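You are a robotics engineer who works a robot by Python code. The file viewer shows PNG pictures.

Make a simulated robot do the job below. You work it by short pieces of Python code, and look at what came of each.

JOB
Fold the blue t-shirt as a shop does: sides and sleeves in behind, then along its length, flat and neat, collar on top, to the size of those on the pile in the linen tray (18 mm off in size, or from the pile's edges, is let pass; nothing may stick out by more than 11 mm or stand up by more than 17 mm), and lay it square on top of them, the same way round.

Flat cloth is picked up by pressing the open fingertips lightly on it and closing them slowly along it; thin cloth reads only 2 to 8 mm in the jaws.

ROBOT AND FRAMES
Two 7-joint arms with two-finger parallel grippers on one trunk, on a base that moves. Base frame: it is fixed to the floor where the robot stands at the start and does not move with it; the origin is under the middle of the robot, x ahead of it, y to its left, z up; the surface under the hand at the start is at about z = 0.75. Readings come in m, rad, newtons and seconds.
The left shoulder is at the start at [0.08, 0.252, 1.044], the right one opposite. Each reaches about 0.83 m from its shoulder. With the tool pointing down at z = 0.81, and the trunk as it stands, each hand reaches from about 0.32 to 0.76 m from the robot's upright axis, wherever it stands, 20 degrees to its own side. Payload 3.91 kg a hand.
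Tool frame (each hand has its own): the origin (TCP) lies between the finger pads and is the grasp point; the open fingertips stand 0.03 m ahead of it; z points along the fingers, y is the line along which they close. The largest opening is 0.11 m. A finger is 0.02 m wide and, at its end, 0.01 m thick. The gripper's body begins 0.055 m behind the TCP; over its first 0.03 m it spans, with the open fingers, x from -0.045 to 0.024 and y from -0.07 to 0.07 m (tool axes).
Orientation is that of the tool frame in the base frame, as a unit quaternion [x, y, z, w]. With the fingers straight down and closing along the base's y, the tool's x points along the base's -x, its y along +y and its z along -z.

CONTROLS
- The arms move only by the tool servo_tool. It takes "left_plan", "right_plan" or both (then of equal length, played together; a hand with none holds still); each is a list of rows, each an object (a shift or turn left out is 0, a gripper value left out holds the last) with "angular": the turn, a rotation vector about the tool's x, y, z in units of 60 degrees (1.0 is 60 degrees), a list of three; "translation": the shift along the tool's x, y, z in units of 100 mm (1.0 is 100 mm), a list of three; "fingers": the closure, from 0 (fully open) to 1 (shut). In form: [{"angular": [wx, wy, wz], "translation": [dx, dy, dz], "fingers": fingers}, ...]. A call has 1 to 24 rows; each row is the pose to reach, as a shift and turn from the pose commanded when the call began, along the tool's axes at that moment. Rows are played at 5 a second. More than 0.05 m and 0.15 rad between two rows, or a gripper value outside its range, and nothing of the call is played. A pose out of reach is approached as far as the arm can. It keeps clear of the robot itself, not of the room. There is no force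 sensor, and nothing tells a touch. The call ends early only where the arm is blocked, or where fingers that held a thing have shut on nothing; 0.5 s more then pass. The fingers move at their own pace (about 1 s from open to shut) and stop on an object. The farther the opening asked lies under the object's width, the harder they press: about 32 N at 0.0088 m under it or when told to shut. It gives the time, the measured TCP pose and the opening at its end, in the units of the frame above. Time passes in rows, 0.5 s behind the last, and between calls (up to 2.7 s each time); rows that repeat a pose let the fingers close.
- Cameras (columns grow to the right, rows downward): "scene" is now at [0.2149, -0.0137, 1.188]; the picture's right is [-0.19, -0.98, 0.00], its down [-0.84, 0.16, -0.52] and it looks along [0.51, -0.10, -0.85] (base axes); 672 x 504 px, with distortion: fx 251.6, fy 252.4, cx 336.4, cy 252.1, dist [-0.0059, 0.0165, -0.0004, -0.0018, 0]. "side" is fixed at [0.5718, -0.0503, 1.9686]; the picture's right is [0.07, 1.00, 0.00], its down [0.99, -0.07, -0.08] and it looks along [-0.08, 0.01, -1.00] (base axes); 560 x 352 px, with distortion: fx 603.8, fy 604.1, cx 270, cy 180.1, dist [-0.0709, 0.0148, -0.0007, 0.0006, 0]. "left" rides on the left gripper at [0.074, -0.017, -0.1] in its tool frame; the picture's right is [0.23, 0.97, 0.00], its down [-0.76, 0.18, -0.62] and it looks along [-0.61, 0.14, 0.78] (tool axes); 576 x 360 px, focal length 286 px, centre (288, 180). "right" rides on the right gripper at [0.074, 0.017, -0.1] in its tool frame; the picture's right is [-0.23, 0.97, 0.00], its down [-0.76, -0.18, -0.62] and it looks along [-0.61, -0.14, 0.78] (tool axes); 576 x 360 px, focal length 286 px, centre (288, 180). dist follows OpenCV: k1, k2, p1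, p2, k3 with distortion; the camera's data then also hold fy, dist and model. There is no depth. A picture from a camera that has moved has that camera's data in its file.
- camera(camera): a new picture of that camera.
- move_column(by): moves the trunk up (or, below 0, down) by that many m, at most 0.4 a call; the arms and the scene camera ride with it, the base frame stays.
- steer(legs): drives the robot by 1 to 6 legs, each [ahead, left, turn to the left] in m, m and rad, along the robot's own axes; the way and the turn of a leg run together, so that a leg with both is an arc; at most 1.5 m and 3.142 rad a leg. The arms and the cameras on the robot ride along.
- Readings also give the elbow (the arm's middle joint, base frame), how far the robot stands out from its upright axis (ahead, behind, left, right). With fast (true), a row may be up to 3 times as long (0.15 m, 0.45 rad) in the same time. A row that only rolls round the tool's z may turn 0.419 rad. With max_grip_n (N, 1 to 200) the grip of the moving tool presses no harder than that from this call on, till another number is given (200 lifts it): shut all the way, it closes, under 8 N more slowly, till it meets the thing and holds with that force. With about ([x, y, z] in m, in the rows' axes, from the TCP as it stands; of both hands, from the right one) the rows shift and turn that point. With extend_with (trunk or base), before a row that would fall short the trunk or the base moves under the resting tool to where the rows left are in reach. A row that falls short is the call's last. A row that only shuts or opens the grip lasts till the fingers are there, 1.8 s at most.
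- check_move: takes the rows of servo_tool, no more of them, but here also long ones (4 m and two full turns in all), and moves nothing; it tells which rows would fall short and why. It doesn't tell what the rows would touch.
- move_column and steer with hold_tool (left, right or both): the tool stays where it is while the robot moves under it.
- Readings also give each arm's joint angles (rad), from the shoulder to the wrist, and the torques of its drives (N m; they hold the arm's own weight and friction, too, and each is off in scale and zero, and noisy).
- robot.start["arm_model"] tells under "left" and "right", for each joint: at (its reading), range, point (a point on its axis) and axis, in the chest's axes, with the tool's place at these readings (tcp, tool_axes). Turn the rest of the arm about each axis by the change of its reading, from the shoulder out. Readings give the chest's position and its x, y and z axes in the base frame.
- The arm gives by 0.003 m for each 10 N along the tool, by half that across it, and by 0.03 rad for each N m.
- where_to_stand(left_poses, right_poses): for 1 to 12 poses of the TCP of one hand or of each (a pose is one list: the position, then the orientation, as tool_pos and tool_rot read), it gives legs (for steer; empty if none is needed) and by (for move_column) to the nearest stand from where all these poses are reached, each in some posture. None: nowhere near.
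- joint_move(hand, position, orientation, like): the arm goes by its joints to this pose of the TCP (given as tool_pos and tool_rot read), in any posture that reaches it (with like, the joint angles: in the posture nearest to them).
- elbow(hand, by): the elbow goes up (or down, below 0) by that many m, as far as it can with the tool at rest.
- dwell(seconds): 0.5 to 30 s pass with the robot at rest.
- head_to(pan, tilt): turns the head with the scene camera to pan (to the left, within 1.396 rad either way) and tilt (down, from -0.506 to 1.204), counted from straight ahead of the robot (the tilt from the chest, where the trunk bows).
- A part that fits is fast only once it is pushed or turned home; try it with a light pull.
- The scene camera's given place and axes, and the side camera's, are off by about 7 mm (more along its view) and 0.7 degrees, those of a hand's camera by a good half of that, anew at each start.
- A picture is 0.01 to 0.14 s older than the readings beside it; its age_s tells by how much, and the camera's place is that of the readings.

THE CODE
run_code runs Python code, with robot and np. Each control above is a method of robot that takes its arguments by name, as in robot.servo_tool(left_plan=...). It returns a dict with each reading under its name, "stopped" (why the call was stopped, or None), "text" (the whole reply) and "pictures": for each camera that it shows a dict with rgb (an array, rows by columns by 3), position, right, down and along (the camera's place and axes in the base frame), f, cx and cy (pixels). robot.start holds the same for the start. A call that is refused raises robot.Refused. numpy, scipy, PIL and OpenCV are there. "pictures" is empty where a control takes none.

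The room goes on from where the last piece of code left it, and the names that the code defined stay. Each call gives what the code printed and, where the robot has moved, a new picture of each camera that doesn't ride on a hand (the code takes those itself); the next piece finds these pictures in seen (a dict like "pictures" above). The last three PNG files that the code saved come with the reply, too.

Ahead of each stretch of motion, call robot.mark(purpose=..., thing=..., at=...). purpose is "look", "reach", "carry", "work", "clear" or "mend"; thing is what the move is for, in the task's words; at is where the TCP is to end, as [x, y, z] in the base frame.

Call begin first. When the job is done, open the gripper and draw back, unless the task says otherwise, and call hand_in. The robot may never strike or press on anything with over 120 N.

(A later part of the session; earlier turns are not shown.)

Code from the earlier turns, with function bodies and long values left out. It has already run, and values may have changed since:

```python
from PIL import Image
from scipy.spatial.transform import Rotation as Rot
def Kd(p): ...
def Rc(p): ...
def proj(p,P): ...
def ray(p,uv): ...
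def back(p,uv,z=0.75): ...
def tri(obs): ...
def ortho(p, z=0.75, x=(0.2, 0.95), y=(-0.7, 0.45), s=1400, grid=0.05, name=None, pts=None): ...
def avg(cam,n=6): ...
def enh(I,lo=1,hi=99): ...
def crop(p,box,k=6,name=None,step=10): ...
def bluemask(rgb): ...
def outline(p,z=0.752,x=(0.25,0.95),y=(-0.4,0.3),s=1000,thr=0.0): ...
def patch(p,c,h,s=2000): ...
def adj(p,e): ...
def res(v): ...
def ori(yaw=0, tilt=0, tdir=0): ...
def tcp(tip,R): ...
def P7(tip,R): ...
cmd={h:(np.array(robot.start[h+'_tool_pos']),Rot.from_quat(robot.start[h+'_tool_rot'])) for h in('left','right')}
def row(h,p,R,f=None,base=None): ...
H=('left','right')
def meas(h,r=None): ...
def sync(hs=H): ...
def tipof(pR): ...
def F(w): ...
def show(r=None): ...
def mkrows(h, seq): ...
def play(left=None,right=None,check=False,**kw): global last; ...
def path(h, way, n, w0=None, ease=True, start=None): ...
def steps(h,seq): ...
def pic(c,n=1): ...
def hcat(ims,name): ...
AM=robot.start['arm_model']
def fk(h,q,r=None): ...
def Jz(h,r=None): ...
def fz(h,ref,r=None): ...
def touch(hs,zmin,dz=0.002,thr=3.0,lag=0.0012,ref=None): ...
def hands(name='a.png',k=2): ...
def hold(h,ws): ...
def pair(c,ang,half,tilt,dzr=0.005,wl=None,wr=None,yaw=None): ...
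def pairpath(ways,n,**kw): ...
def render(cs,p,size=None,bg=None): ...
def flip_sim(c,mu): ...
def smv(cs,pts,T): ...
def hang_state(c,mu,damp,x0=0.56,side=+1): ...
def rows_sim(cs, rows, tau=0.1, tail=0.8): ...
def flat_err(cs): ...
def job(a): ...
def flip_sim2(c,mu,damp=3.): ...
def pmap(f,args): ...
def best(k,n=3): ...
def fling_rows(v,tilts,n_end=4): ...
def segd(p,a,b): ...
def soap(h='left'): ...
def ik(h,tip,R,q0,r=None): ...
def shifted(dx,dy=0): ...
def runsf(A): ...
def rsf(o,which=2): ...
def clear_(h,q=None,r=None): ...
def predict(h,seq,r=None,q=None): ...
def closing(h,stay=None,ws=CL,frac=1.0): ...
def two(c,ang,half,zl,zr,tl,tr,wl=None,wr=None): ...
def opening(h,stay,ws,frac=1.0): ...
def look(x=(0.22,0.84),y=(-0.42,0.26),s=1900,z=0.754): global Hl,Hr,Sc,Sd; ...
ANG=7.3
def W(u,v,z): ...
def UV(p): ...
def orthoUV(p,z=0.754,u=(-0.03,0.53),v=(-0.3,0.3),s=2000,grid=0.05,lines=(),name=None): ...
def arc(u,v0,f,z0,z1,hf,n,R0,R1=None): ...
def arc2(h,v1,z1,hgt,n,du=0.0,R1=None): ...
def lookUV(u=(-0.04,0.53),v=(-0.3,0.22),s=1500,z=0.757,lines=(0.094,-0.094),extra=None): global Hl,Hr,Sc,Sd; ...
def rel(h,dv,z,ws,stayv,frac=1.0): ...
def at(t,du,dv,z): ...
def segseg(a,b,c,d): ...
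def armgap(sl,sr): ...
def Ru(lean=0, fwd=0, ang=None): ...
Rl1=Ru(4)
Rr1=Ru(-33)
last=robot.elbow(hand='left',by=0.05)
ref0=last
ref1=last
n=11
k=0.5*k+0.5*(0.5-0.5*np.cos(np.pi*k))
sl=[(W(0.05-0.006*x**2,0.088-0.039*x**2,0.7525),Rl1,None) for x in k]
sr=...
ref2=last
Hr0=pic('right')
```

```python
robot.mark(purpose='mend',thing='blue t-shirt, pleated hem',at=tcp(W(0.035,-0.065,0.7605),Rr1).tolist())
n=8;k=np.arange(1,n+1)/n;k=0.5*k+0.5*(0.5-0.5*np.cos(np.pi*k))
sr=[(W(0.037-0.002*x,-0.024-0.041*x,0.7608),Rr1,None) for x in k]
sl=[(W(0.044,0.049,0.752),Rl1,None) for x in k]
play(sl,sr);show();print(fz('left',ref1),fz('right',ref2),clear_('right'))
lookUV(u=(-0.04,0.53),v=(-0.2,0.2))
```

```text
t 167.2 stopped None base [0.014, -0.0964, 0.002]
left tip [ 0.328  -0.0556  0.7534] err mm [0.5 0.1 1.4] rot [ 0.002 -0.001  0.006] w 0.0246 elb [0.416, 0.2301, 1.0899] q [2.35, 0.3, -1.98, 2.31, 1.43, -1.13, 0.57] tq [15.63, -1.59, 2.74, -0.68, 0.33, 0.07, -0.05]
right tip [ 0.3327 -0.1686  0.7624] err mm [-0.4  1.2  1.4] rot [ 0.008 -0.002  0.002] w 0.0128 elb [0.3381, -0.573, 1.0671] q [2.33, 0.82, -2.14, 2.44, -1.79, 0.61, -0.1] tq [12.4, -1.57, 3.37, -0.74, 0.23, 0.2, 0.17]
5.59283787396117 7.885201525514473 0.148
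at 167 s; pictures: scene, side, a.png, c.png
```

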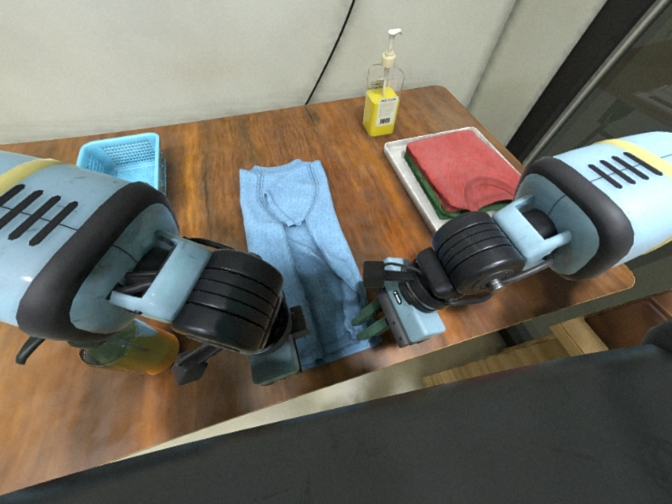

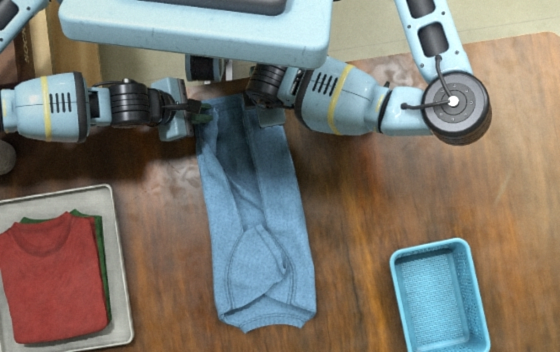

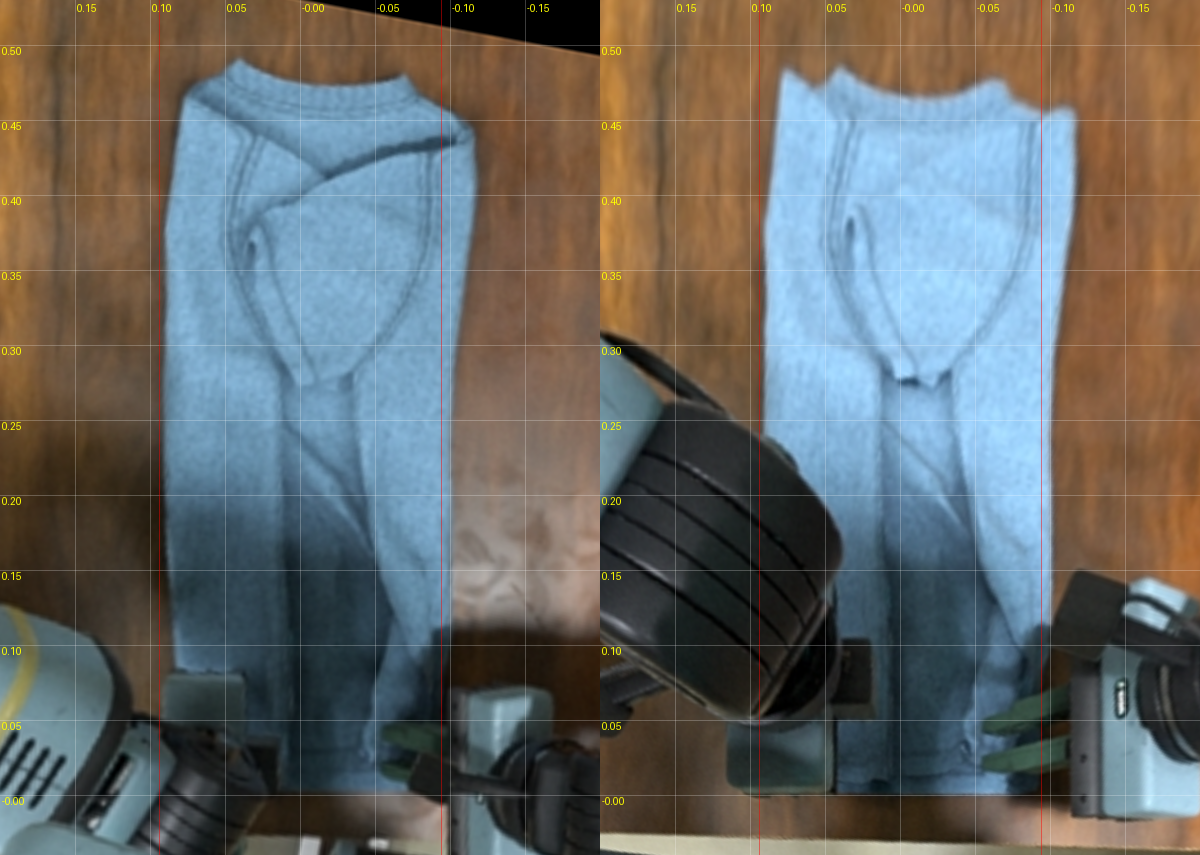

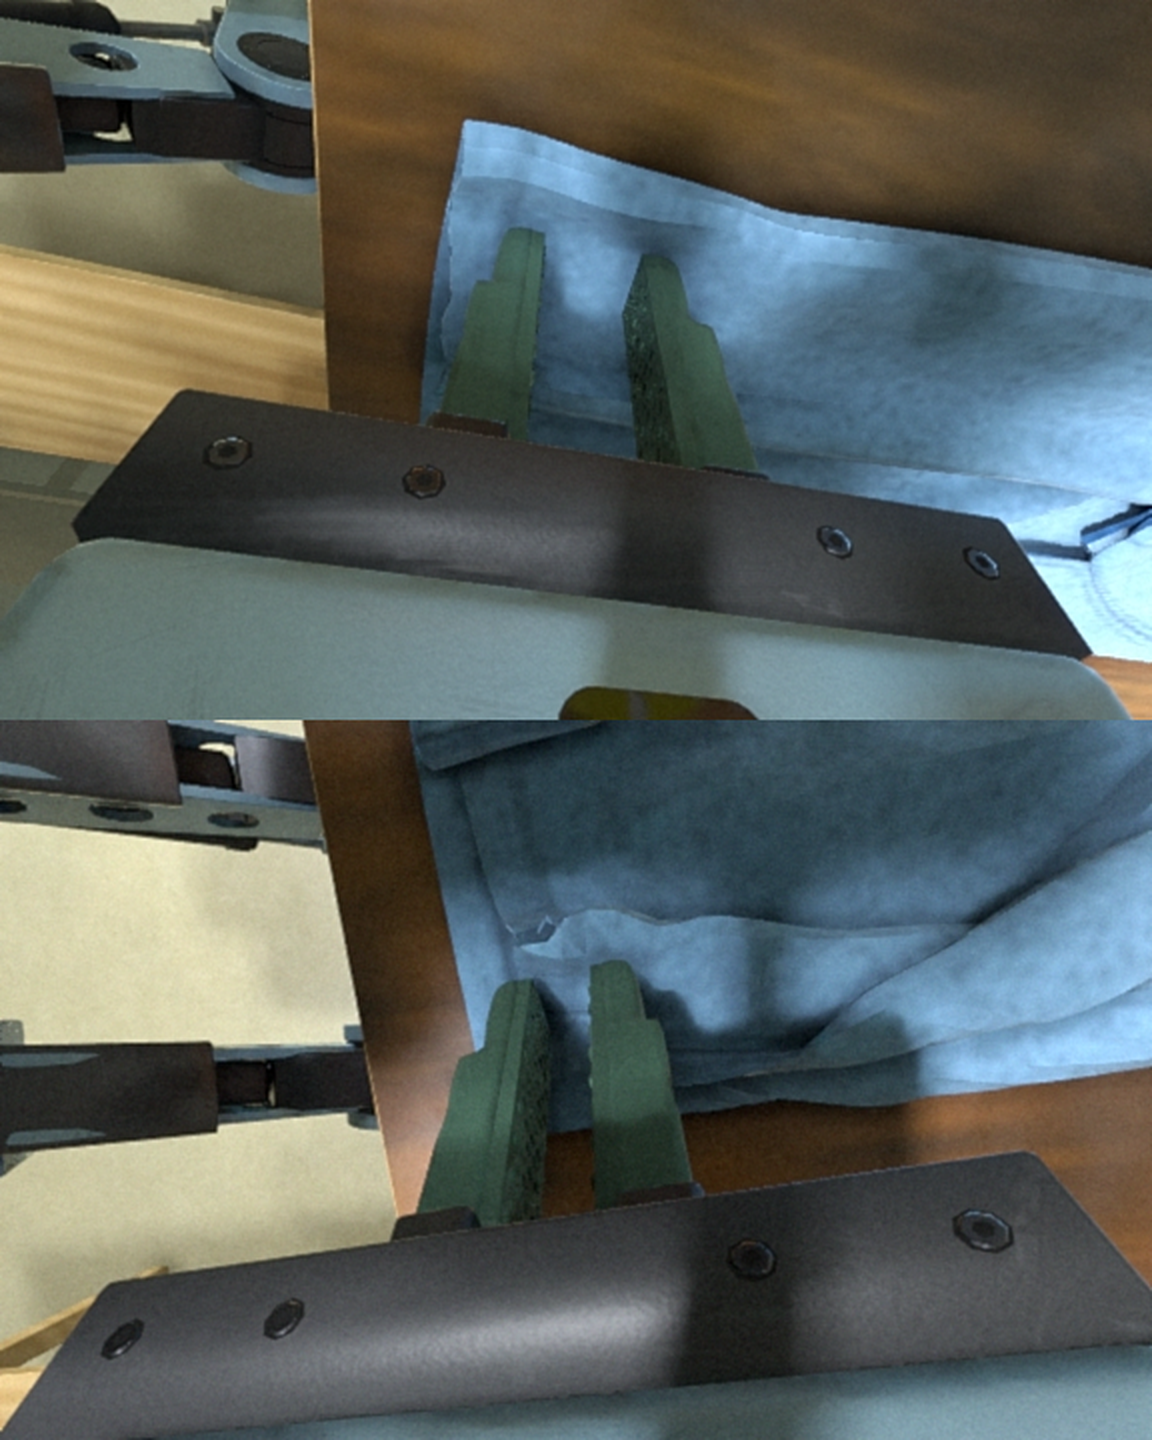

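```python
am=robot.start['arm_model']
for h in H: print(h,[j['range'] for j in am[h]['joints']] if 'joints' in am[h] else am[h])
print({k:v for k,v in last.items() if k not in('pictures','text')})
Sc,Sd=pic('scene',4),pic('side',4)
hcat([orthoUV(p,0.752,(0.36,0.52),(-0.14,0.11),3300,0.02) for p in (Sd,Sc)],'a.png')
```

```text
left {'at': [2.5981, 0.77178, -1.53868, 2.11447, 2.02807, -1.70152, 1.3816], 'range': [[-1.15192, 2.96706], [-0.40143, 2.56563], [-2.56563, 2.56563], [0.03491, 2.51327], [-2.86234, 2.86234], [-2.00713, 2.00713], [-3.00197, 3.00197]], 'point': [[0.02, 0.182, 0.0], [0.02, 0.252, 0.0], [0.057, 0.3216, 0.0612], [0.1533, 0.4626, 0.2225], [0.1772, 0.3737, 0.2682], [0.1967, 0.1703, 0.3116], [0.2266, 0.1707, 0.2654]], 'axis': [[0.0, -1.0, 0.0], [-0.8559, 0.0, 0.5172], [-0.3706, -0.6974, -0.6134], [0.867, -0.0231, -0.4977], [-0.0933, 0.9738, -0.2076], [-0.8219, -0.193, -0.5359], [-0.545, -0.0073, 0.8384]], 'slides': [False, False, False, False, False, False, False], 'tcp': [0.3002, 0.1717, 0.1523], 'tool_axes': [[-0.8384, -0.0051, -0.545], [-0.0082, 1.0, 0.0033], [0.545, 0.0073, -0.8384]]}
right {'at': [2.68659, 0.77789, -1.4776, 2.04343, -1.01002, 1.78984, -1.79629], 'range': [[-1.15192, 2.96706], [-0.40143, 2.56563], [-2.56563, 2.56563], [0.03491, 2.51327], [-2.86234, 2.86234], [-2.00713, 2.00713], [-3.00197, 3.00197]], 'point': [[0.02, -0.182, 0.0], [0.02, -0.252, 0.0], [0.0513, -0.3221, 0.0639], [0.1309, -0.4643, 0.233], [0.1478, -0.3798, 0.2891], [0.1596, -0.1812, 0.3526], [0.19, -0.1809, 0.3068]], 'axis': [[0.0, -1.0, 0.0], [0.8983, 0.0, -0.4394], [0.3131, -0.7018, 0.64], [-0.9231, -0.0663, 0.3788], [0.0563, 0.951, 0.3039], [-0.8131, 0.2203, -0.5388], [0.5533, 0.005, -0.833]], 'slides': [False, False, False, False, False, False, False], 'tcp': [0.2647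, -0.1802, 0.1943], 'tool_axes': [[-0.833, -0.0033, -0.5533], [-0.0055, 1.0, 0.0023], [0.5533, 0.005, -0.833]]}
{'stopped': None, 'time_s': 167.2, 'left_tool_pos': [0.3277, -0.0536, 0.7833], 'left_tool_rot': [0.658, 0.752, -0.022, 0.026], 'left_grip_width': 0.0246, 'left_joint angles': [2.346, 0.305, -1.981, 2.314, 1.426, -1.131, 0.572], 'left_joint torques': [15.63, -1.59, 2.74, -0.68, 0.33, 0.07, -0.05], 'left_elbow': [0.416, 0.2301, 1.0899], 'right_tool_pos': [0.3347, -0.185, 0.7874], 'right_tool_rot': [0.632, 0.72, 0.191, -0.215], 'right_grip_width': 0.0128, 'right_joint angles': [2.328, 0.817, -2.145, 2.438, -1.789, 0.613, -0.101], 'right_joint torques': [12.4, -1.57, 3.37, -0.74, 0.23, 0.2, 0.17], 'right_elbow': [0.3381, -0.573, 1.0671], "left joints allow a turn about the tool's z of": [3.491, -2.443], "right joints allow a turn about the tool's z of": [3.142, -3.142], 'trunk travel left (down, up)': [-0.301, 0.213], 'robot x, y, heading': [0.014, -0.0964, 0.002], 'stands out': [0.47, 0.32, 0.4, 0.56], 'chest position': [0.0763, -0.0945, 1.0513], 'chest axes': [[0.8338, -0.0016, -0.552], [0.0018, 1.0, -0.0002], [0.552, -0.0009, 0.8338]], 'head pan, tilt': [-0.19, 1.025]}
at 167 s; pictures: a.png
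```

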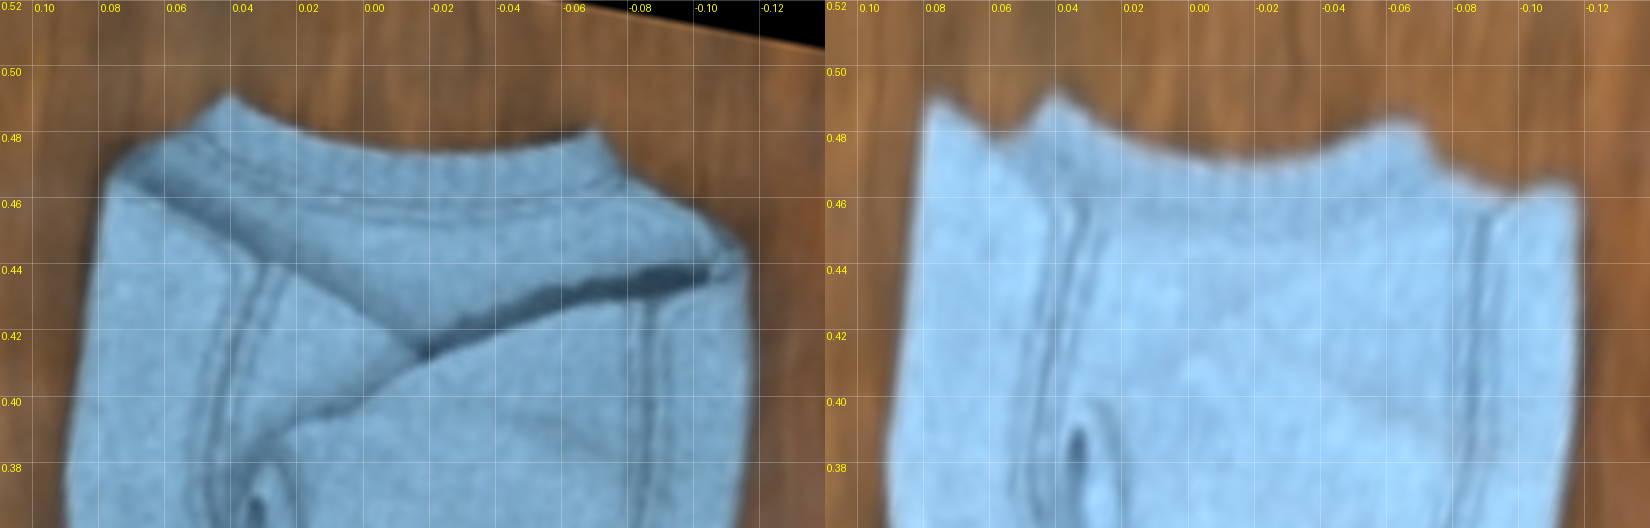

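```python
def fake(dx,dy=0,dz=0,r=None):
    r=dict(r or last);r['chest position']=(np.array(r['chest position'])+[dx,dy,dz]).tolist();return r
def Rf(ang,pitch=0,lean=0,flip=False):
    # closing across the strip; pitch>0: fingers point away; lean>0: wrist toward +v
    a=np.radians(ang);v=np.array([-np.sin(a),np.cos(a),0]);u=np.array([np.cos(a),np.sin(a),0])
    R=ori(ang+(180 if flip else 0))
    return Rot.from_rotvec(-v*np.radians(pitch))*Rot.from_rotvec(-u*np.radians(lean))*R
print(np.round(Rf(0,30,5).as_matrix()[:,2],2))
def simu(h,segs,q=None):
    q=np.array(last[h+'_joint angles']) if q is None else q;st=(tipof(cmd[h]),cmd[h][1]);bx=0
    for way,dx in segs:
        s=path(h,[(way[0],way[1],None)],20,start=st);cl=[];em=0;dq=0
        for i,(t,R,w) in enumerate(s):
            r=fake(bx+(dx-bx)*(i+1)/20);q2,e=ik(h,t,R,q,r);dq=max(dq,np.abs(q2-q).max());q=q2;cl.append(clear_(h,q,r));em=max(em,e)
        bx=dx;st=way;T,TA,pts,axs=fk(h,q,r)
        print(' ',h,'q',np.round(q,2),'elb',np.round(pts[3],2),'wr',np.round(pts[5],2),'d',np.linalg.norm(pts[5]-pts[1]).round(3),'clr',min(cl),'e',round(em,4),'dq',round(dq,2))
for flip in (False,True):
  print('flip',flip)
  for h,sg,(u0,v0) in (('left',1,(0.449,0.066)),('right',-1,(0.427,-0.104))):
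    simu(h,[((W(0.1,sg*0.085,0.83),cmd[h][1]),0.0),((W(u0,v0,0.76),Rf(ANG-4,0,sg*3,flip)),0.05),((W(0.24,sg*0.08,0.97),Rf(ANG-2,25,sg*4,flip)),0.05),((W(0.24,sg*0.08,0.97),Rf(ANG-2,25,sg*4,flip)),-0.22),((W(0.02,sg*0.08,0.785),Rf(ANG,80,sg*4,flip)),-0.22)])
```

```text
[ 0.5  -0.09 -0.86]
flip False
  left q [ 2.5   0.52 -1.89  2.28  1.7  -1.21  0.25] elb [0.38 0.3  1.13] wr [0.38 0.   1.05] d 0.323 clr 0.123 e 0.0002 dq 0.02
  left q [ 2.22  0.18 -1.96  0.91  1.9  -1.28  0.73] elb [0.48 0.19 1.05] wr [0.73 0.02 0.98] d 0.601 clr 0.121 e 0.0002 dq 0.09
  left q [ 2.9   0.54 -1.9   2.2   1.68 -1.25  1.69] elb [0.37 0.3  1.24] wr [0.42 0.01 1.17] d 0.344 clr 0.125 e 0.0001 dq 0.09
  left q [ 2.55  0.21 -1.92  1.04  1.74 -1.22  0.89] elb [0.18 0.2  1.16] wr [0.42 0.01 1.17] d 0.585 clr 0.215 e 0.0002 dq 0.09
  left q [ 2.25 -0.02 -2.45  2.14  0.25 -1.97  2.59] elb [0.21 0.13 1.05] wr [ 0.08 -0.04  0.82] d 0.361 clr 0.17 e 0.0 dq 0.15
  right q [ 2.46  0.86 -2.01  2.26 -1.27  0.76 -0.49] elb [ 0.32 -0.58  1.1 ] wr [ 0.42 -0.3   1.01] d 0.327 clr 0.15 e 0.0002 dq 0.03
  right q [ 2.18  0.07 -1.89  0.79 -1.28  1.33 -2.52] elb [ 0.48 -0.34  1.04] wr [ 0.73 -0.17  0.98] d 0.614 clr 0.173 e 0.0 dq 0.12
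  right q [ 2.78  0.51 -1.81  2.11 -1.5   1.25 -1.66] elb [ 0.39 -0.48  1.21] wr [ 0.45 -0.18  1.17] d 0.369 clr 0.23 e 0.0002 dq 0.09
  right q [ 2.47  0.11 -1.81  0.82 -1.4   1.24 -2.54] elb [ 0.19 -0.35  1.14] wr [ 0.45 -0.18  1.17] d 0.611 clr 0.293 e 0.0 dq 0.12
  right q [ 2.48 -0.13 -2.57  2.24 -2.86  1.73 -0.25] elb [ 0.19 -0.29  1.12] wr [ 0.09 -0.17  0.86] d 0.333 clr 0.291 e 0.1403 dq 0.38
flip True
  left q [ 2.5   0.52 -1.89  2.28  1.7  -1.21  0.25] elb [0.38 0.3  1.13] wr [0.38 0.   1.05] d 0.323 clr 0.123 e 0.0002 dq 0.02
  left q [ 2.16  0.2  -1.82  0.91  1.77 -1.34 -2.4 ] elb [0.48 0.2  1.03] wr [0.73 0.02 0.98] d 0.601 clr 0.112 e 0.0002 dq 0.17
  left q [ 2.73  0.57 -1.72  2.2   1.61 -1.42 -1.44] elb [0.39 0.31 1.2 ] wr [0.42 0.01 1.17] d 0.344 clr 0.116 e 0.0002 dq 0.09
  left q [ 2.48  0.23 -1.76  1.04  1.6  -1.3  -2.24] elb [0.19 0.2  1.14] wr [0.42 0.01 1.17] d 0.585 clr 0.204 e 0.0 dq 0.09
  left q [ 2.14  0.1  -2.35  2.14  0.1  -2.   -0.74] elb [0.21 0.17 1.01] wr [ 0.08 -0.04  0.82] d 0.361 clr 0.149 e 0.0 dq 0.12
  right q [ 2.46  0.86 -2.01  2.26 -1.27  0.76 -0.49] elb [ 0.32 -0.58  1.1 ] wr [ 0.42 -0.3   1.01] d 0.327 clr 0.15 e 0.0002 dq 0.03
  right q [ 2.27  0.02 -2.16  0.79 -1.01  1.22  0.58] elb [ 0.48 -0.33  1.06] wr [ 0.73 -0.17  0.98] d 0.614 clr 0.18 e 0.0 dq 0.11
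  right q [ 2.97  0.45 -2.01  2.11 -1.39  1.06  1.46] elb [ 0.37 -0.47  1.26] wr [ 0.45 -0.18  1.17] d 0.369 clr 0.23 e 0.0002 dq 0.09
  right q [ 2.53  0.09 -1.97  0.82 -1.24  1.17  0.58] elb [ 0.19 -0.35  1.15] wr [ 0.45 -0.18  1.17] d 0.611 clr 0.328 e 0.0 dq 0.12
  right q [ 2.48 -0.13 -2.57  2.24 -2.86  1.73  2.9 ] elb [ 0.19 -0.29  1.12] wr [ 0.09 -0.17  0.86] d 0.333 clr 0.328 e 0.1403 dq 0.26
at 167 s; pictures: none, as the robot has not moved
```

```python
def swivels(h,tip,R,q,r,n=60,step=0.05):
    out=[]
    rg=np.array(AM[h]['range'])
    def ikf(q):
        p=tcp(tip,R)
        for it in range(60):
            T,TA,pts,axs=fk(h,q,r);e=np.r_[p-T,(R*Rot.from_matrix(TA).inv()).as_rotvec()]
            J=np.vstack([np.cross(axs,T-pts).T,axs.T])
            if np.abs(e).max()<2e-4:break
            d=J.T@np.linalg.solve(J@J.T+1e-4*np.eye(6),e);q=q+d*min(1,0.2/np.abs(d).max())
        return q,J,pts,np.abs(e).max()
    q0,J0,pts,e=ikf(np.array(q,float))
    for sg in (1,-1):
        q=q0.copy();J=J0;nv=np.linalg.svd(J)[2][-1]*sg
        for i in range(n):
            v=np.linalg.svd(J)[2][-1];v=v*np.sign(v@nv);nv=v
            q,J,pts,e=ikf(q+step*v)
            if e<1e-3: out.append((pts[3].copy(),q.copy(),float(np.minimum(q-rg[:,0],rg[:,1]-q).min())))
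    return out
q0={'left':[2.25,-0.02,-2.45,2.14,0.6,-1.5,0.0],'right':[2.3,0.1,-2.2,1.8,-2.4,1.5,2.0]}
for bx in (-0.2,-0.3,-0.4):
  for pt in (55,70,85):
    for h,sg in (('right',-1),):
      o=swivels(h,W(0.02,sg*0.08,0.78),Rf(ANG,pt,sg*4,True),q0[h],fake(bx-0.014),n=40)
      ok=[x for x in o if x[2]>0.03]
      if ok:
        b=max(ok,key=lambda x:x[2]);print(bx,pt,h,'elbow z',round(min(x[0][2] for x in ok),2),round(max(x[0][2] for x in ok),2),'best',np.round(b[0],2),np.round(b[1],2),round(b[2],2))
      else: print(bx,pt,h,'none',round(max(x[2] for x in o),2) if o else None)
```

```text
-0.2 55 right none -0.0
-0.2 70 right none -0.17
-0.2 85 right none -0.26
-0.3 55 right elbow z 0.98 1.15 best [ 0.08 -0.47  1.08] [ 2.33  0.46 -2.22  1.96 -2.8   1.01  1.98] 0.06
-0.3 70 right none -0.21
-0.3 85 right none -0.29
-0.4 55 right elbow z 0.87 1.12 best [-0.   -0.45  1.05] [ 2.24  0.4  -2.11  1.55 -2.67  0.76  1.74] 0.2
-0.4 70 right none -0.23
-0.4 85 right none -0.32
at 167 s; pictures: none, as the robot has not moved
```

```python
r5=fake(0.05)
tR0,RR0=W(0.09,-0.10,0.86),Ru(-35)
qa,e=ik('right',tR0,RR0,last['right_joint angles'],r5);print(np.round(qa,2),e)
RpL,RpR=Rf(ANG-4,0,3,True),Rf(ANG-4,0,-3,True)
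tR1=W(0.425,-0.106,0.83)
qb,e=ik('right',tR1,RpR,[2.3,0.05,-2.1,0.85,-1.05+np.pi,-1.22,0.58-np.pi],r5);print(np.round(qb,2),e)
for k in np.linspace(0,1,11):
    q=qa+(qb-qa)*k;T,TA,pts,axs=fk('right',q,r5);tip=T+0.03*TA[:,2];cam=T+TA@np.array([0.074,0.017,-0.1])
    print(round(k,1),'tip',np.round(tip,2),'cam',np.round(cam,2),'wr',np.round(pts[5],2),'elb',np.round(pts[3],2),clear_('right',q,r5))
def simu2(h,st,q,bx,segs):
    for way,dx in segs:
        s=path(h,[(way[0],way[1],None)],20,start=st);cl=[];em=0;dq=0
        for i,(t,R,w) in enumerate(s):
            r=fake(bx+(dx-bx)*(i+1)/20);q2,e=ik(h,t,R,q,r);dq=max(dq,np.abs(q2-q).max());q=q2;cl.append(clear_(h,q,r));em=max(em,e)
        bx=dx;st=way;T,TA,pts,axs=fk(h,q,r)
        print(' ',h,'q',np.round(q,2),'elb',np.round(pts[3],2),'wr',np.round(pts[5],2),'d',np.linalg.norm(pts[5]-pts[1]).round(3),'clr',min(cl),'e',round(em,4),'dq',round(dq,2))
for h,sg,(u0,v0),q in (('left',1,(0.449,0.066),[2.16,0.2,-1.82,0.91,1.77,-1.34,-2.4]),('right',-1,(0.427,-0.104),qb)):
  for pa,bx in ((35,-0.28),(45,-0.31)):
    simu2(h,(W(u0,v0,0.76),Rf(ANG-4,0,sg*3,True)),np.array(q),0.05,[((W(0.24,sg*0.08,0.97),Rf(ANG-2,pa,sg*4,True)),0.05),((W(0.24,sg*0.08,0.97),Rf(ANG-2,pa,sg*4,True)),bx),((W(0.02,sg*0.08,0.785),Rf(ANG,80,sg*4,True)),bx)])
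```

```text
[ 2.64  0.99 -2.1   2.48 -1.25  0.72 -0.43] 3.72023868474043e-06
[ 2.38  0.06 -2.09  0.84  2.12 -1.33 -2.54] 5.442838243641113e-05
0.0 tip [ 0.39 -0.2   0.86] cam [ 0.41 -0.21  1.01] wr [ 0.41 -0.32  1.04] elb [ 0.33 -0.61  1.12] 0.188
0.1 tip [ 0.44 -0.15  0.89] cam [ 0.46 -0.2   1.03] wr [ 0.45 -0.31  1.04] elb [ 0.35 -0.59  1.13] 0.192
0.2 tip [ 0.51 -0.11  0.92] cam [ 0.53 -0.19  1.05] wr [ 0.5  -0.3   1.03] elb [ 0.38 -0.57  1.13] 0.2
0.3 tip [ 0.6  -0.09  0.95] cam [ 0.6  -0.19  1.06] wr [ 0.54 -0.29  1.03] elb [ 0.4  -0.54  1.13] 0.209
0.4 tip [ 0.69 -0.1   0.96] cam [ 0.66 -0.2   1.07] wr [ 0.58 -0.28  1.03] elb [ 0.41 -0.52  1.13] 0.218
0.5 tip [ 0.77 -0.13  0.95] cam [ 0.71 -0.21  1.06] wr [ 0.61 -0.26  1.03] elb [ 0.43 -0.49  1.13] 0.229
0.6 tip [ 0.82 -0.17  0.93] cam [ 0.76 -0.22  1.05] wr [ 0.64 -0.25  1.03] elb [ 0.44 -0.46  1.13] 0.188
0.7 tip [ 0.84 -0.2   0.89] cam [ 0.79 -0.23  1.03] wr [ 0.67 -0.23  1.03] elb [ 0.46 -0.43  1.12] 0.166
0.8 tip [ 0.82 -0.22  0.86] cam [ 0.81 -0.23  1.01] wr [ 0.69 -0.21  1.04] elb [ 0.46 -0.4   1.11] 0.168
0.9 tip [ 0.78 -0.2   0.83] cam [ 0.81 -0.21  0.98] wr [ 0.71 -0.19  1.04] elb [ 0.47 -0.37  1.11] 0.193
1.0 tip [ 0.72 -0.16  0.83] cam [ 0.8  -0.18  0.96] wr [ 0.73 -0.17  1.05] elb [ 0.47 -0.34  1.1 ] 0.227
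  left q [ 2.76  0.55 -1.75  2.32  1.43 -1.43 -1.29] elb [0.39 0.31 1.2 ] wr [0.39 0.   1.15] d 0.312 clr 0.117 e 0.0 dq 0.1
  left q [ 2.43  0.14 -1.78  0.85  1.49 -1.15 -2.31] elb [0.14 0.18 1.12] wr [0.39 0.   1.15] d 0.608 clr 0.207 e 0.0 dq 0.14
  left q [ 2.14  0.18 -2.29  1.99  0.04 -1.8  -0.83] elb [0.14 0.19 1.02] wr [ 0.08 -0.04  0.82] d 0.399 clr 0.17 e 0.0 dq 0.12
  left q [ 2.76  0.52 -1.79  2.42  1.23 -1.49 -1.14] elb [0.4  0.3  1.21] wr [0.36 0.   1.13] d 0.282 clr 0.117 e 0.0 dq 0.11
  left q [ 2.41  0.14 -1.84  0.87  1.34 -0.99 -2.21] elb [0.11 0.18 1.12] wr [0.36 0.   1.13] d 0.605 clr 0.208 e 0.0 dq 0.14
  left q [ 2.13  0.21 -2.25  1.91  0.02 -1.7  -0.88] elb [0.11 0.2  1.01] wr [ 0.08 -0.04  0.82] d 0.42 clr 0.169 e 0.0 dq 0.11
  right q [ 2.97  0.46 -2.    2.24  1.49 -1.07 -1.46] elb [ 0.36 -0.47  1.26] wr [ 0.41 -0.19  1.15] d 0.334 clr 0.23 e 0.0002 dq 0.13
  right q [ 2.43 -0.01 -1.92  0.55  1.8  -1.05 -2.68] elb [ 0.14 -0.31  1.12] wr [ 0.41 -0.19  1.15] d 0.632 clr 0.327 e 0.0001 dq 0.21
  right q [ 2.16  0.43 -2.34  2.05 -0.27 -1.46 -0.9 ] elb [ 0.12 -0.46  1.02] wr [ 0.11 -0.23  0.82] d 0.385 clr 0.31 e 0.0001 dq 0.19
  right q [ 2.97  0.45 -2.02  2.35  1.22 -1.12 -1.24] elb [ 0.37 -0.47  1.26] wr [ 0.39 -0.19  1.13] d 0.302 clr 0.231 e 0.0002 dq 0.13
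  right q [ 2.41  0.02 -1.95  0.61  1.69 -0.84 -2.59] elb [ 0.11 -0.32  1.11] wr [ 0.38 -0.19  1.13] d 0.629 clr 0.328 e 0.0002 dq 0.21
  right q [ 2.14  0.44 -2.28  1.95 -0.28 -1.35 -0.93] elb [ 0.09 -0.47  1.02] wr [ 0.11 -0.23  0.82] d 0.408 clr 0.332 e 0.0 dq 0.18
at 167 s; pictures: none, as the robot has not moved
```

```python
robot.mark(purpose='clear',thing='blue t-shirt',at=tcp(W(0.09,-0.10,0.85),Ru(-33)).tolist())
sl=path('left',[(W(0.044,0.049,0.775),Rl1,None),(W(0.07,0.08,0.84),Ru(6),None)],7)
sr=path('right',[(W(0.035,-0.066,0.785),Rr1,None),(W(0.10,-0.095,0.85),Ru(-33),None)],7)
sr=[(t,R,w) for (t,R,_),w in zip(sr,[None,None,None,0.02,0.03,0.036,0.036])]
sl=[(t,R,w) for (t,R,_),w in zip(sl,[None,None,None,0.03,0.036,0.036,0.036])]
print(predict('left',sl),predict('right',sr),steps('left',sl),steps('right',sr))
play(sl,sr);show()
tR1=W(0.34,-0.106,0.84)
qb,e=ik('right',tR1,RpR,[2.38,0.06,-2.09,0.9,2.12,-1.33,-2.54]);print(np.round(qb,2),e)
qa=np.array(last['right_joint angles'])
for k in np.linspace(0,1,11):
    q=qa+(qb-qa)*k;T,TA,pts,axs=fk('right',q);tip=T+0.03*TA[:,2];cam=T+TA@np.array([0.074,0.017,-0.1])
    print(round(k,1),'tip',np.round(tip,2),'cam',np.round(cam,2),'wr',np.round(pts[5],2),'elb',np.round(pts[3],2),clear_('right',q))
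lookUV(u=(-0.04,0.53),v=(-0.2,0.2))
```

```text
(array([0.129, 0.138, 0.148, 0.156, 0.162, 0.166, 0.167]), array([0.381, 0.297, 1.138]), array([ 2.51,  0.52, -1.84,  2.37,  1.69, -1.2 ,  0.35]), np.float64(0.0)) (array([0.156, 0.165, 0.175, 0.183, 0.187, 0.187, 0.187]), array([ 0.31 , -0.591,  1.107]), array([ 2.51,  0.9 , -1.99,  2.27, -1.2 ,  0.8 , -0.54]), np.float64(0.0)) (np.float64(0.018), 0.008) (np.float64(0.023), 0.0)
t 169.1 stopped None base [0.014, -0.0964, 0.002]
left tip [ 0.3495 -0.0218  0.8402] err mm [0.3 0.  0.2] rot [-0.003  0.004 -0.001] w 0.0362 elb [0.3811, 0.299, 1.1358] q [2.5, 0.53, -1.83, 2.37, 1.69, -1.2, 0.35] tq [17.55, -2.0, 3.5, -3.08, 0.08, 0.0, -0.08]
right tip [ 0.4006 -0.1919  0.8505] err mm [-0.7 -0.4  0.5] rot [ 0.    -0.003 -0.003] w 0.0362 elb [0.31, -0.5928, 1.1031] q [2.49, 0.91, -1.97, 2.27, -1.22, 0.82, -0.52] tq [13.52, -2.96, 6.69, -2.49, 0.34, -0.66, 0.12]
[ 2.47  0.18 -2.1   1.13  2.11 -1.27 -2.41] 0.0001298235658536706
0.0 tip [ 0.4  -0.19  0.85] cam [ 0.42 -0.2   1.  ] wr [ 0.42 -0.31  1.04] elb [ 0.31 -0.59  1.1 ] 0.184
0.1 tip [ 0.42 -0.14  0.89] cam [ 0.45 -0.18  1.03] wr [ 0.45 -0.3   1.03] elb [ 0.33 -0.58  1.11] 0.187
0.2 tip [ 0.47 -0.1   0.92] cam [ 0.5  -0.18  1.05] wr [ 0.47 -0.29  1.03] elb [ 0.34 -0.56  1.11] 0.193
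0.3 tip [ 0.55 -0.08  0.95] cam [ 0.55 -0.18  1.07] wr [ 0.5  -0.28  1.03] elb [ 0.36 -0.54  1.12] 0.2
0.4 tip [ 0.62 -0.08  0.97] cam [ 0.6  -0.19  1.07] wr [ 0.53 -0.27  1.03] elb [ 0.37 -0.52  1.12] 0.209
0.5 tip [ 0.69 -0.1   0.96] cam [ 0.65 -0.2   1.07] wr [ 0.55 -0.26  1.03] elb [ 0.38 -0.5   1.12] 0.22
0.6 tip [ 0.74 -0.14  0.93] cam [ 0.69 -0.21  1.05] wr [ 0.57 -0.24  1.04] elb [ 0.39 -0.47  1.12] 0.233
0.7 tip [ 0.75 -0.17  0.9 ] cam [ 0.71 -0.22  1.03] wr [ 0.59 -0.23  1.04] elb [ 0.4  -0.45  1.13] 0.235
0.8 tip [ 0.74 -0.19  0.86] cam [ 0.72 -0.22  1.01] wr [ 0.61 -0.21  1.04] elb [ 0.41 -0.43  1.13] 0.234
0.9 tip [ 0.7  -0.19  0.84] cam [ 0.73 -0.21  0.99] wr [ 0.63 -0.2   1.05] elb [ 0.41 -0.4   1.13] 0.252
1.0 tip [ 0.64 -0.17  0.84] cam [ 0.72 -0.19  0.97] wr [ 0.64 -0.18  1.06] elb [ 0.41 -0.38  1.13] 0.282
at 169 s; pictures: scene, side, a.png, c.png
```

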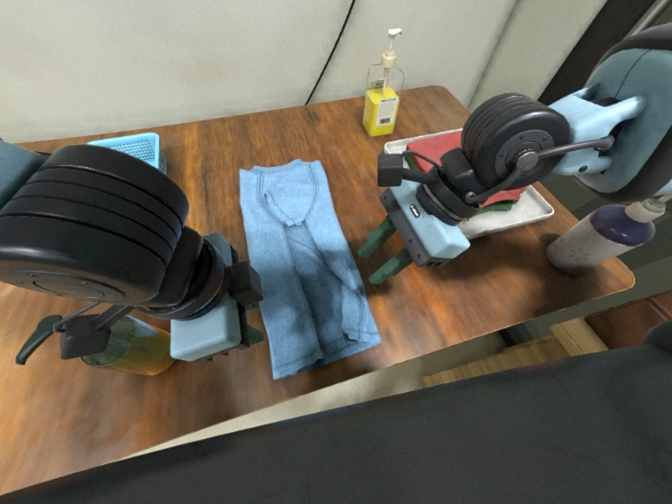

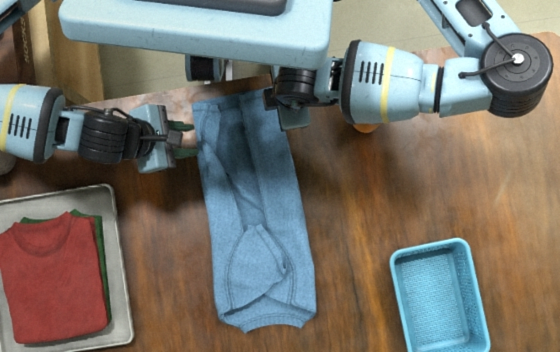

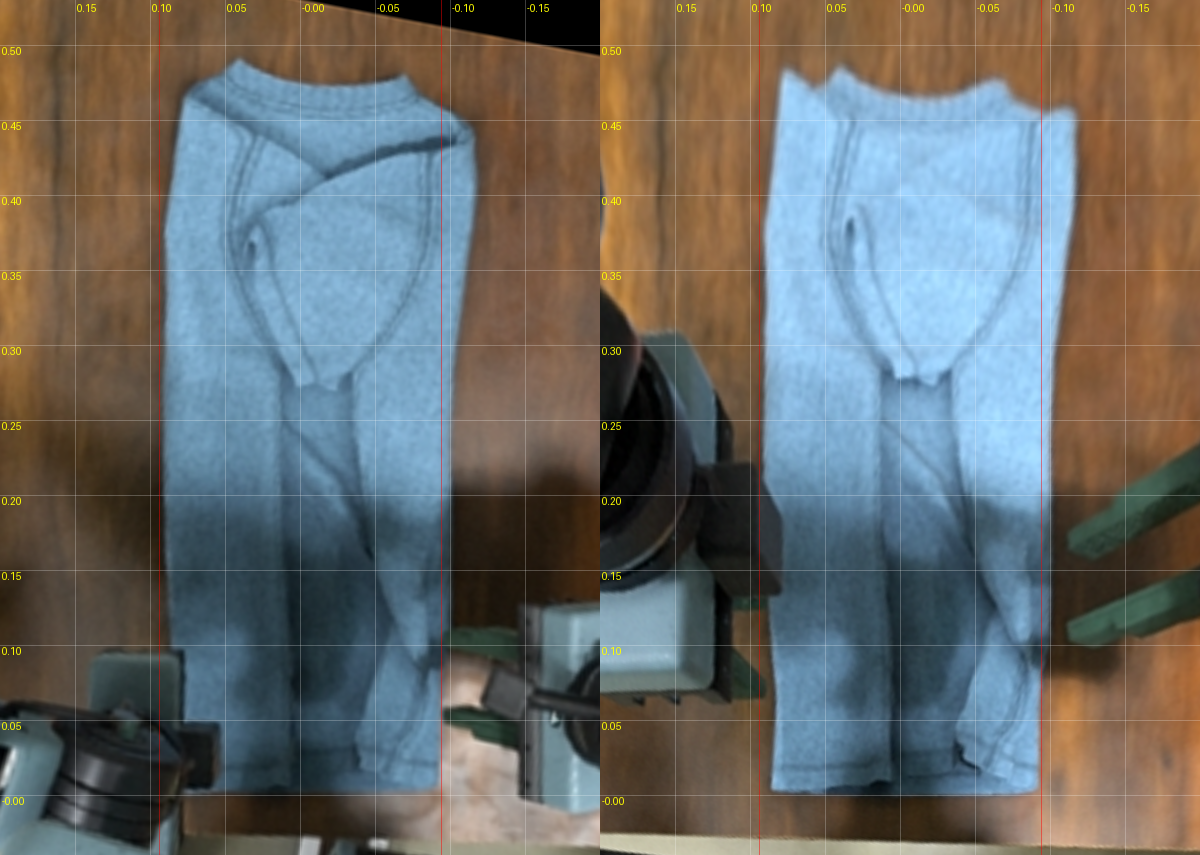

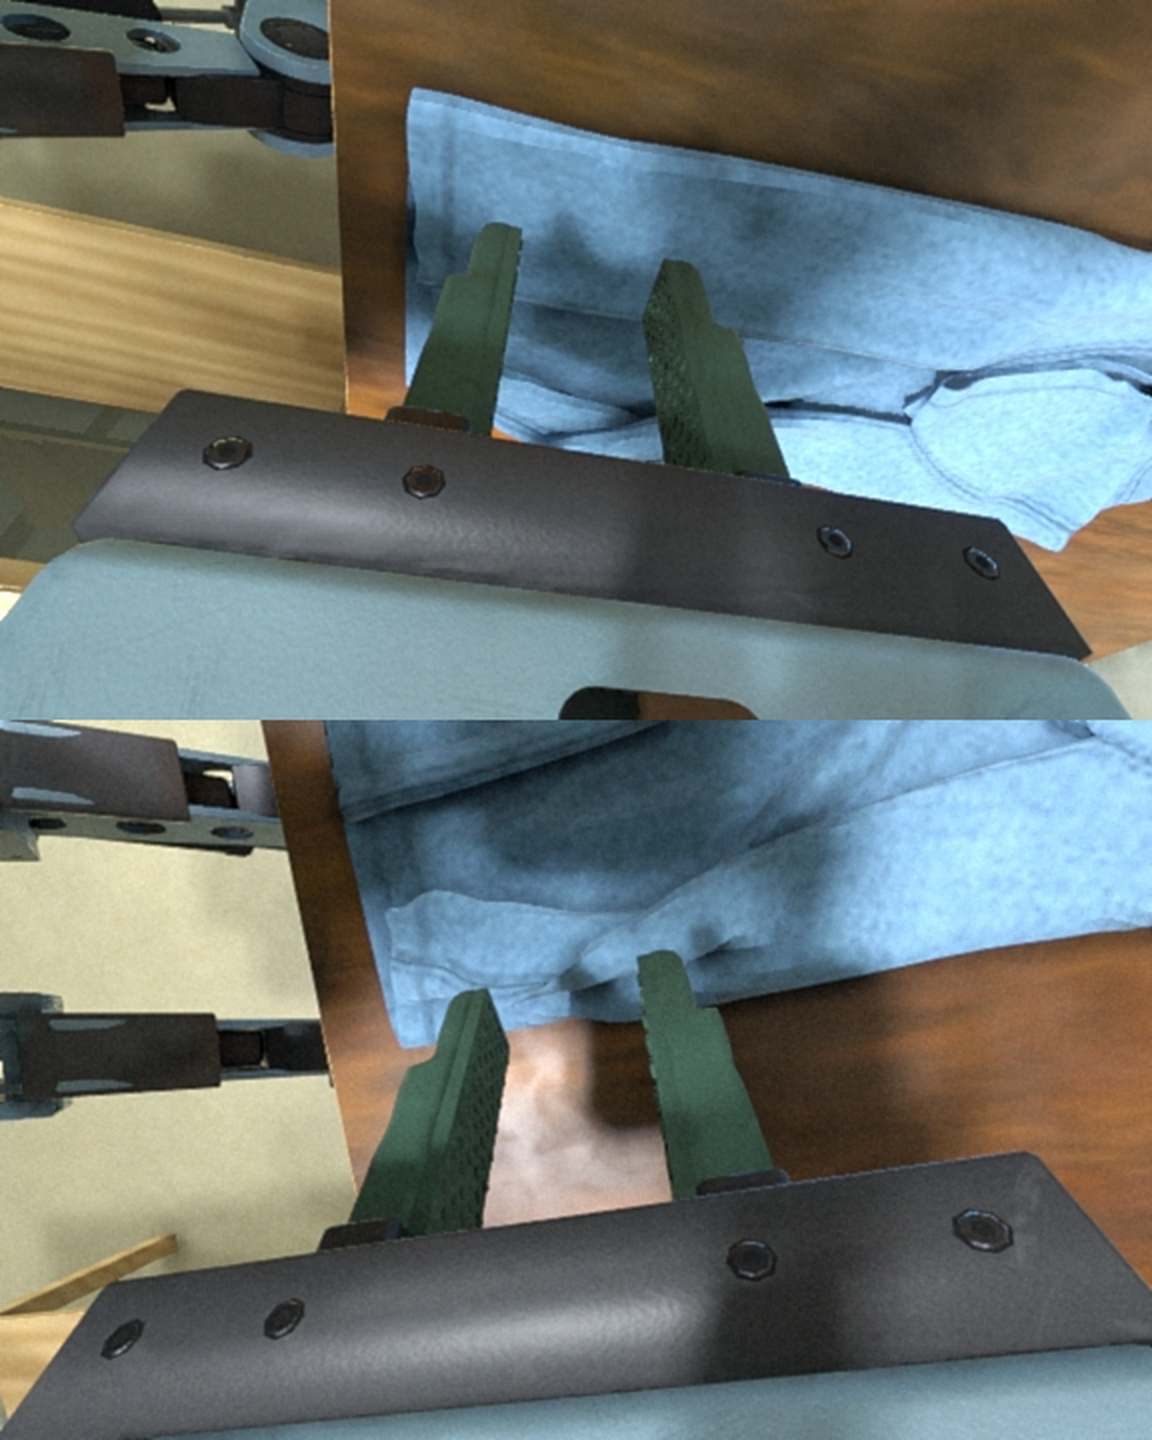

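```python
S_strip={'scene':Sc,'side':Sd}
robot.mark(purpose='reach',thing='blue t-shirt, shoulder corners',at=tcp(W(0.425,-0.106,0.79),RpR).tolist())
last=robot.joint_move(hand='right',position=tcp(tR1,RpR).tolist(),orientation=RpR.as_quat().tolist(),like=qb.tolist())
sync(['right']);show()
if not last['stopped']:
    last=robot.steer(legs=[[0.05,0.008,0]]);sync();show()
lookUV(u=(-0.04,0.53),v=(-0.2,0.2))
```

```text
t 174.6 stopped None base [0.014, -0.0964, 0.002]
left tip [ 0.3497 -0.0219  0.8399] err mm [ 0.5 -0.1 -0.1] rot [-0.003  0.004 -0.001] w 0.0362 elb [0.3811, 0.299, 1.1358] q [2.51, 0.53, -1.83, 2.37, 1.7, -1.2, 0.35] tq [16.5, -1.88, 3.65, -2.76, 0.07, 0.05, -0.15]
right tip [ 0.6416 -0.1719  0.8398] err mm [0. 0. 0.] rot [0. 0. 0.] w 0.0362 elb [0.414, -0.3822, 1.1241] q [2.46, 0.18, -2.08, 1.13, 2.09, -1.28, -2.41] tq [22.1, 0.06, 5.58, -4.73, 0.09, -0.14, 0.11]
t 175.8 stopped None base [0.0597, -0.0836, 0.002]
left tip [ 0.3997 -0.0139  0.8394] err mm [0. 0. 0.] rot [0. 0. 0.] w 0.0362 elb [0.43, 0.3069, 1.136] q [2.5, 0.52, -1.83, 2.37, 1.69, -1.2, 0.35] tq [17.2, -1.48, 4.09, -3.1, 0.19, 0.03, -0.16]
right tip [ 0.6915 -0.1637  0.8389] err mm [0. 0. 0.] rot [0. 0. 0.] w 0.0362 elb [0.4641, -0.374, 1.124] q [2.46, 0.18, -2.08, 1.13, 2.09, -1.28, -2.41] tq [21.99, -0.09, 5.58, -4.93, 0.19, -0.2, 0.13]
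at 176 s; pictures: scene, side, a.png, c.png
```

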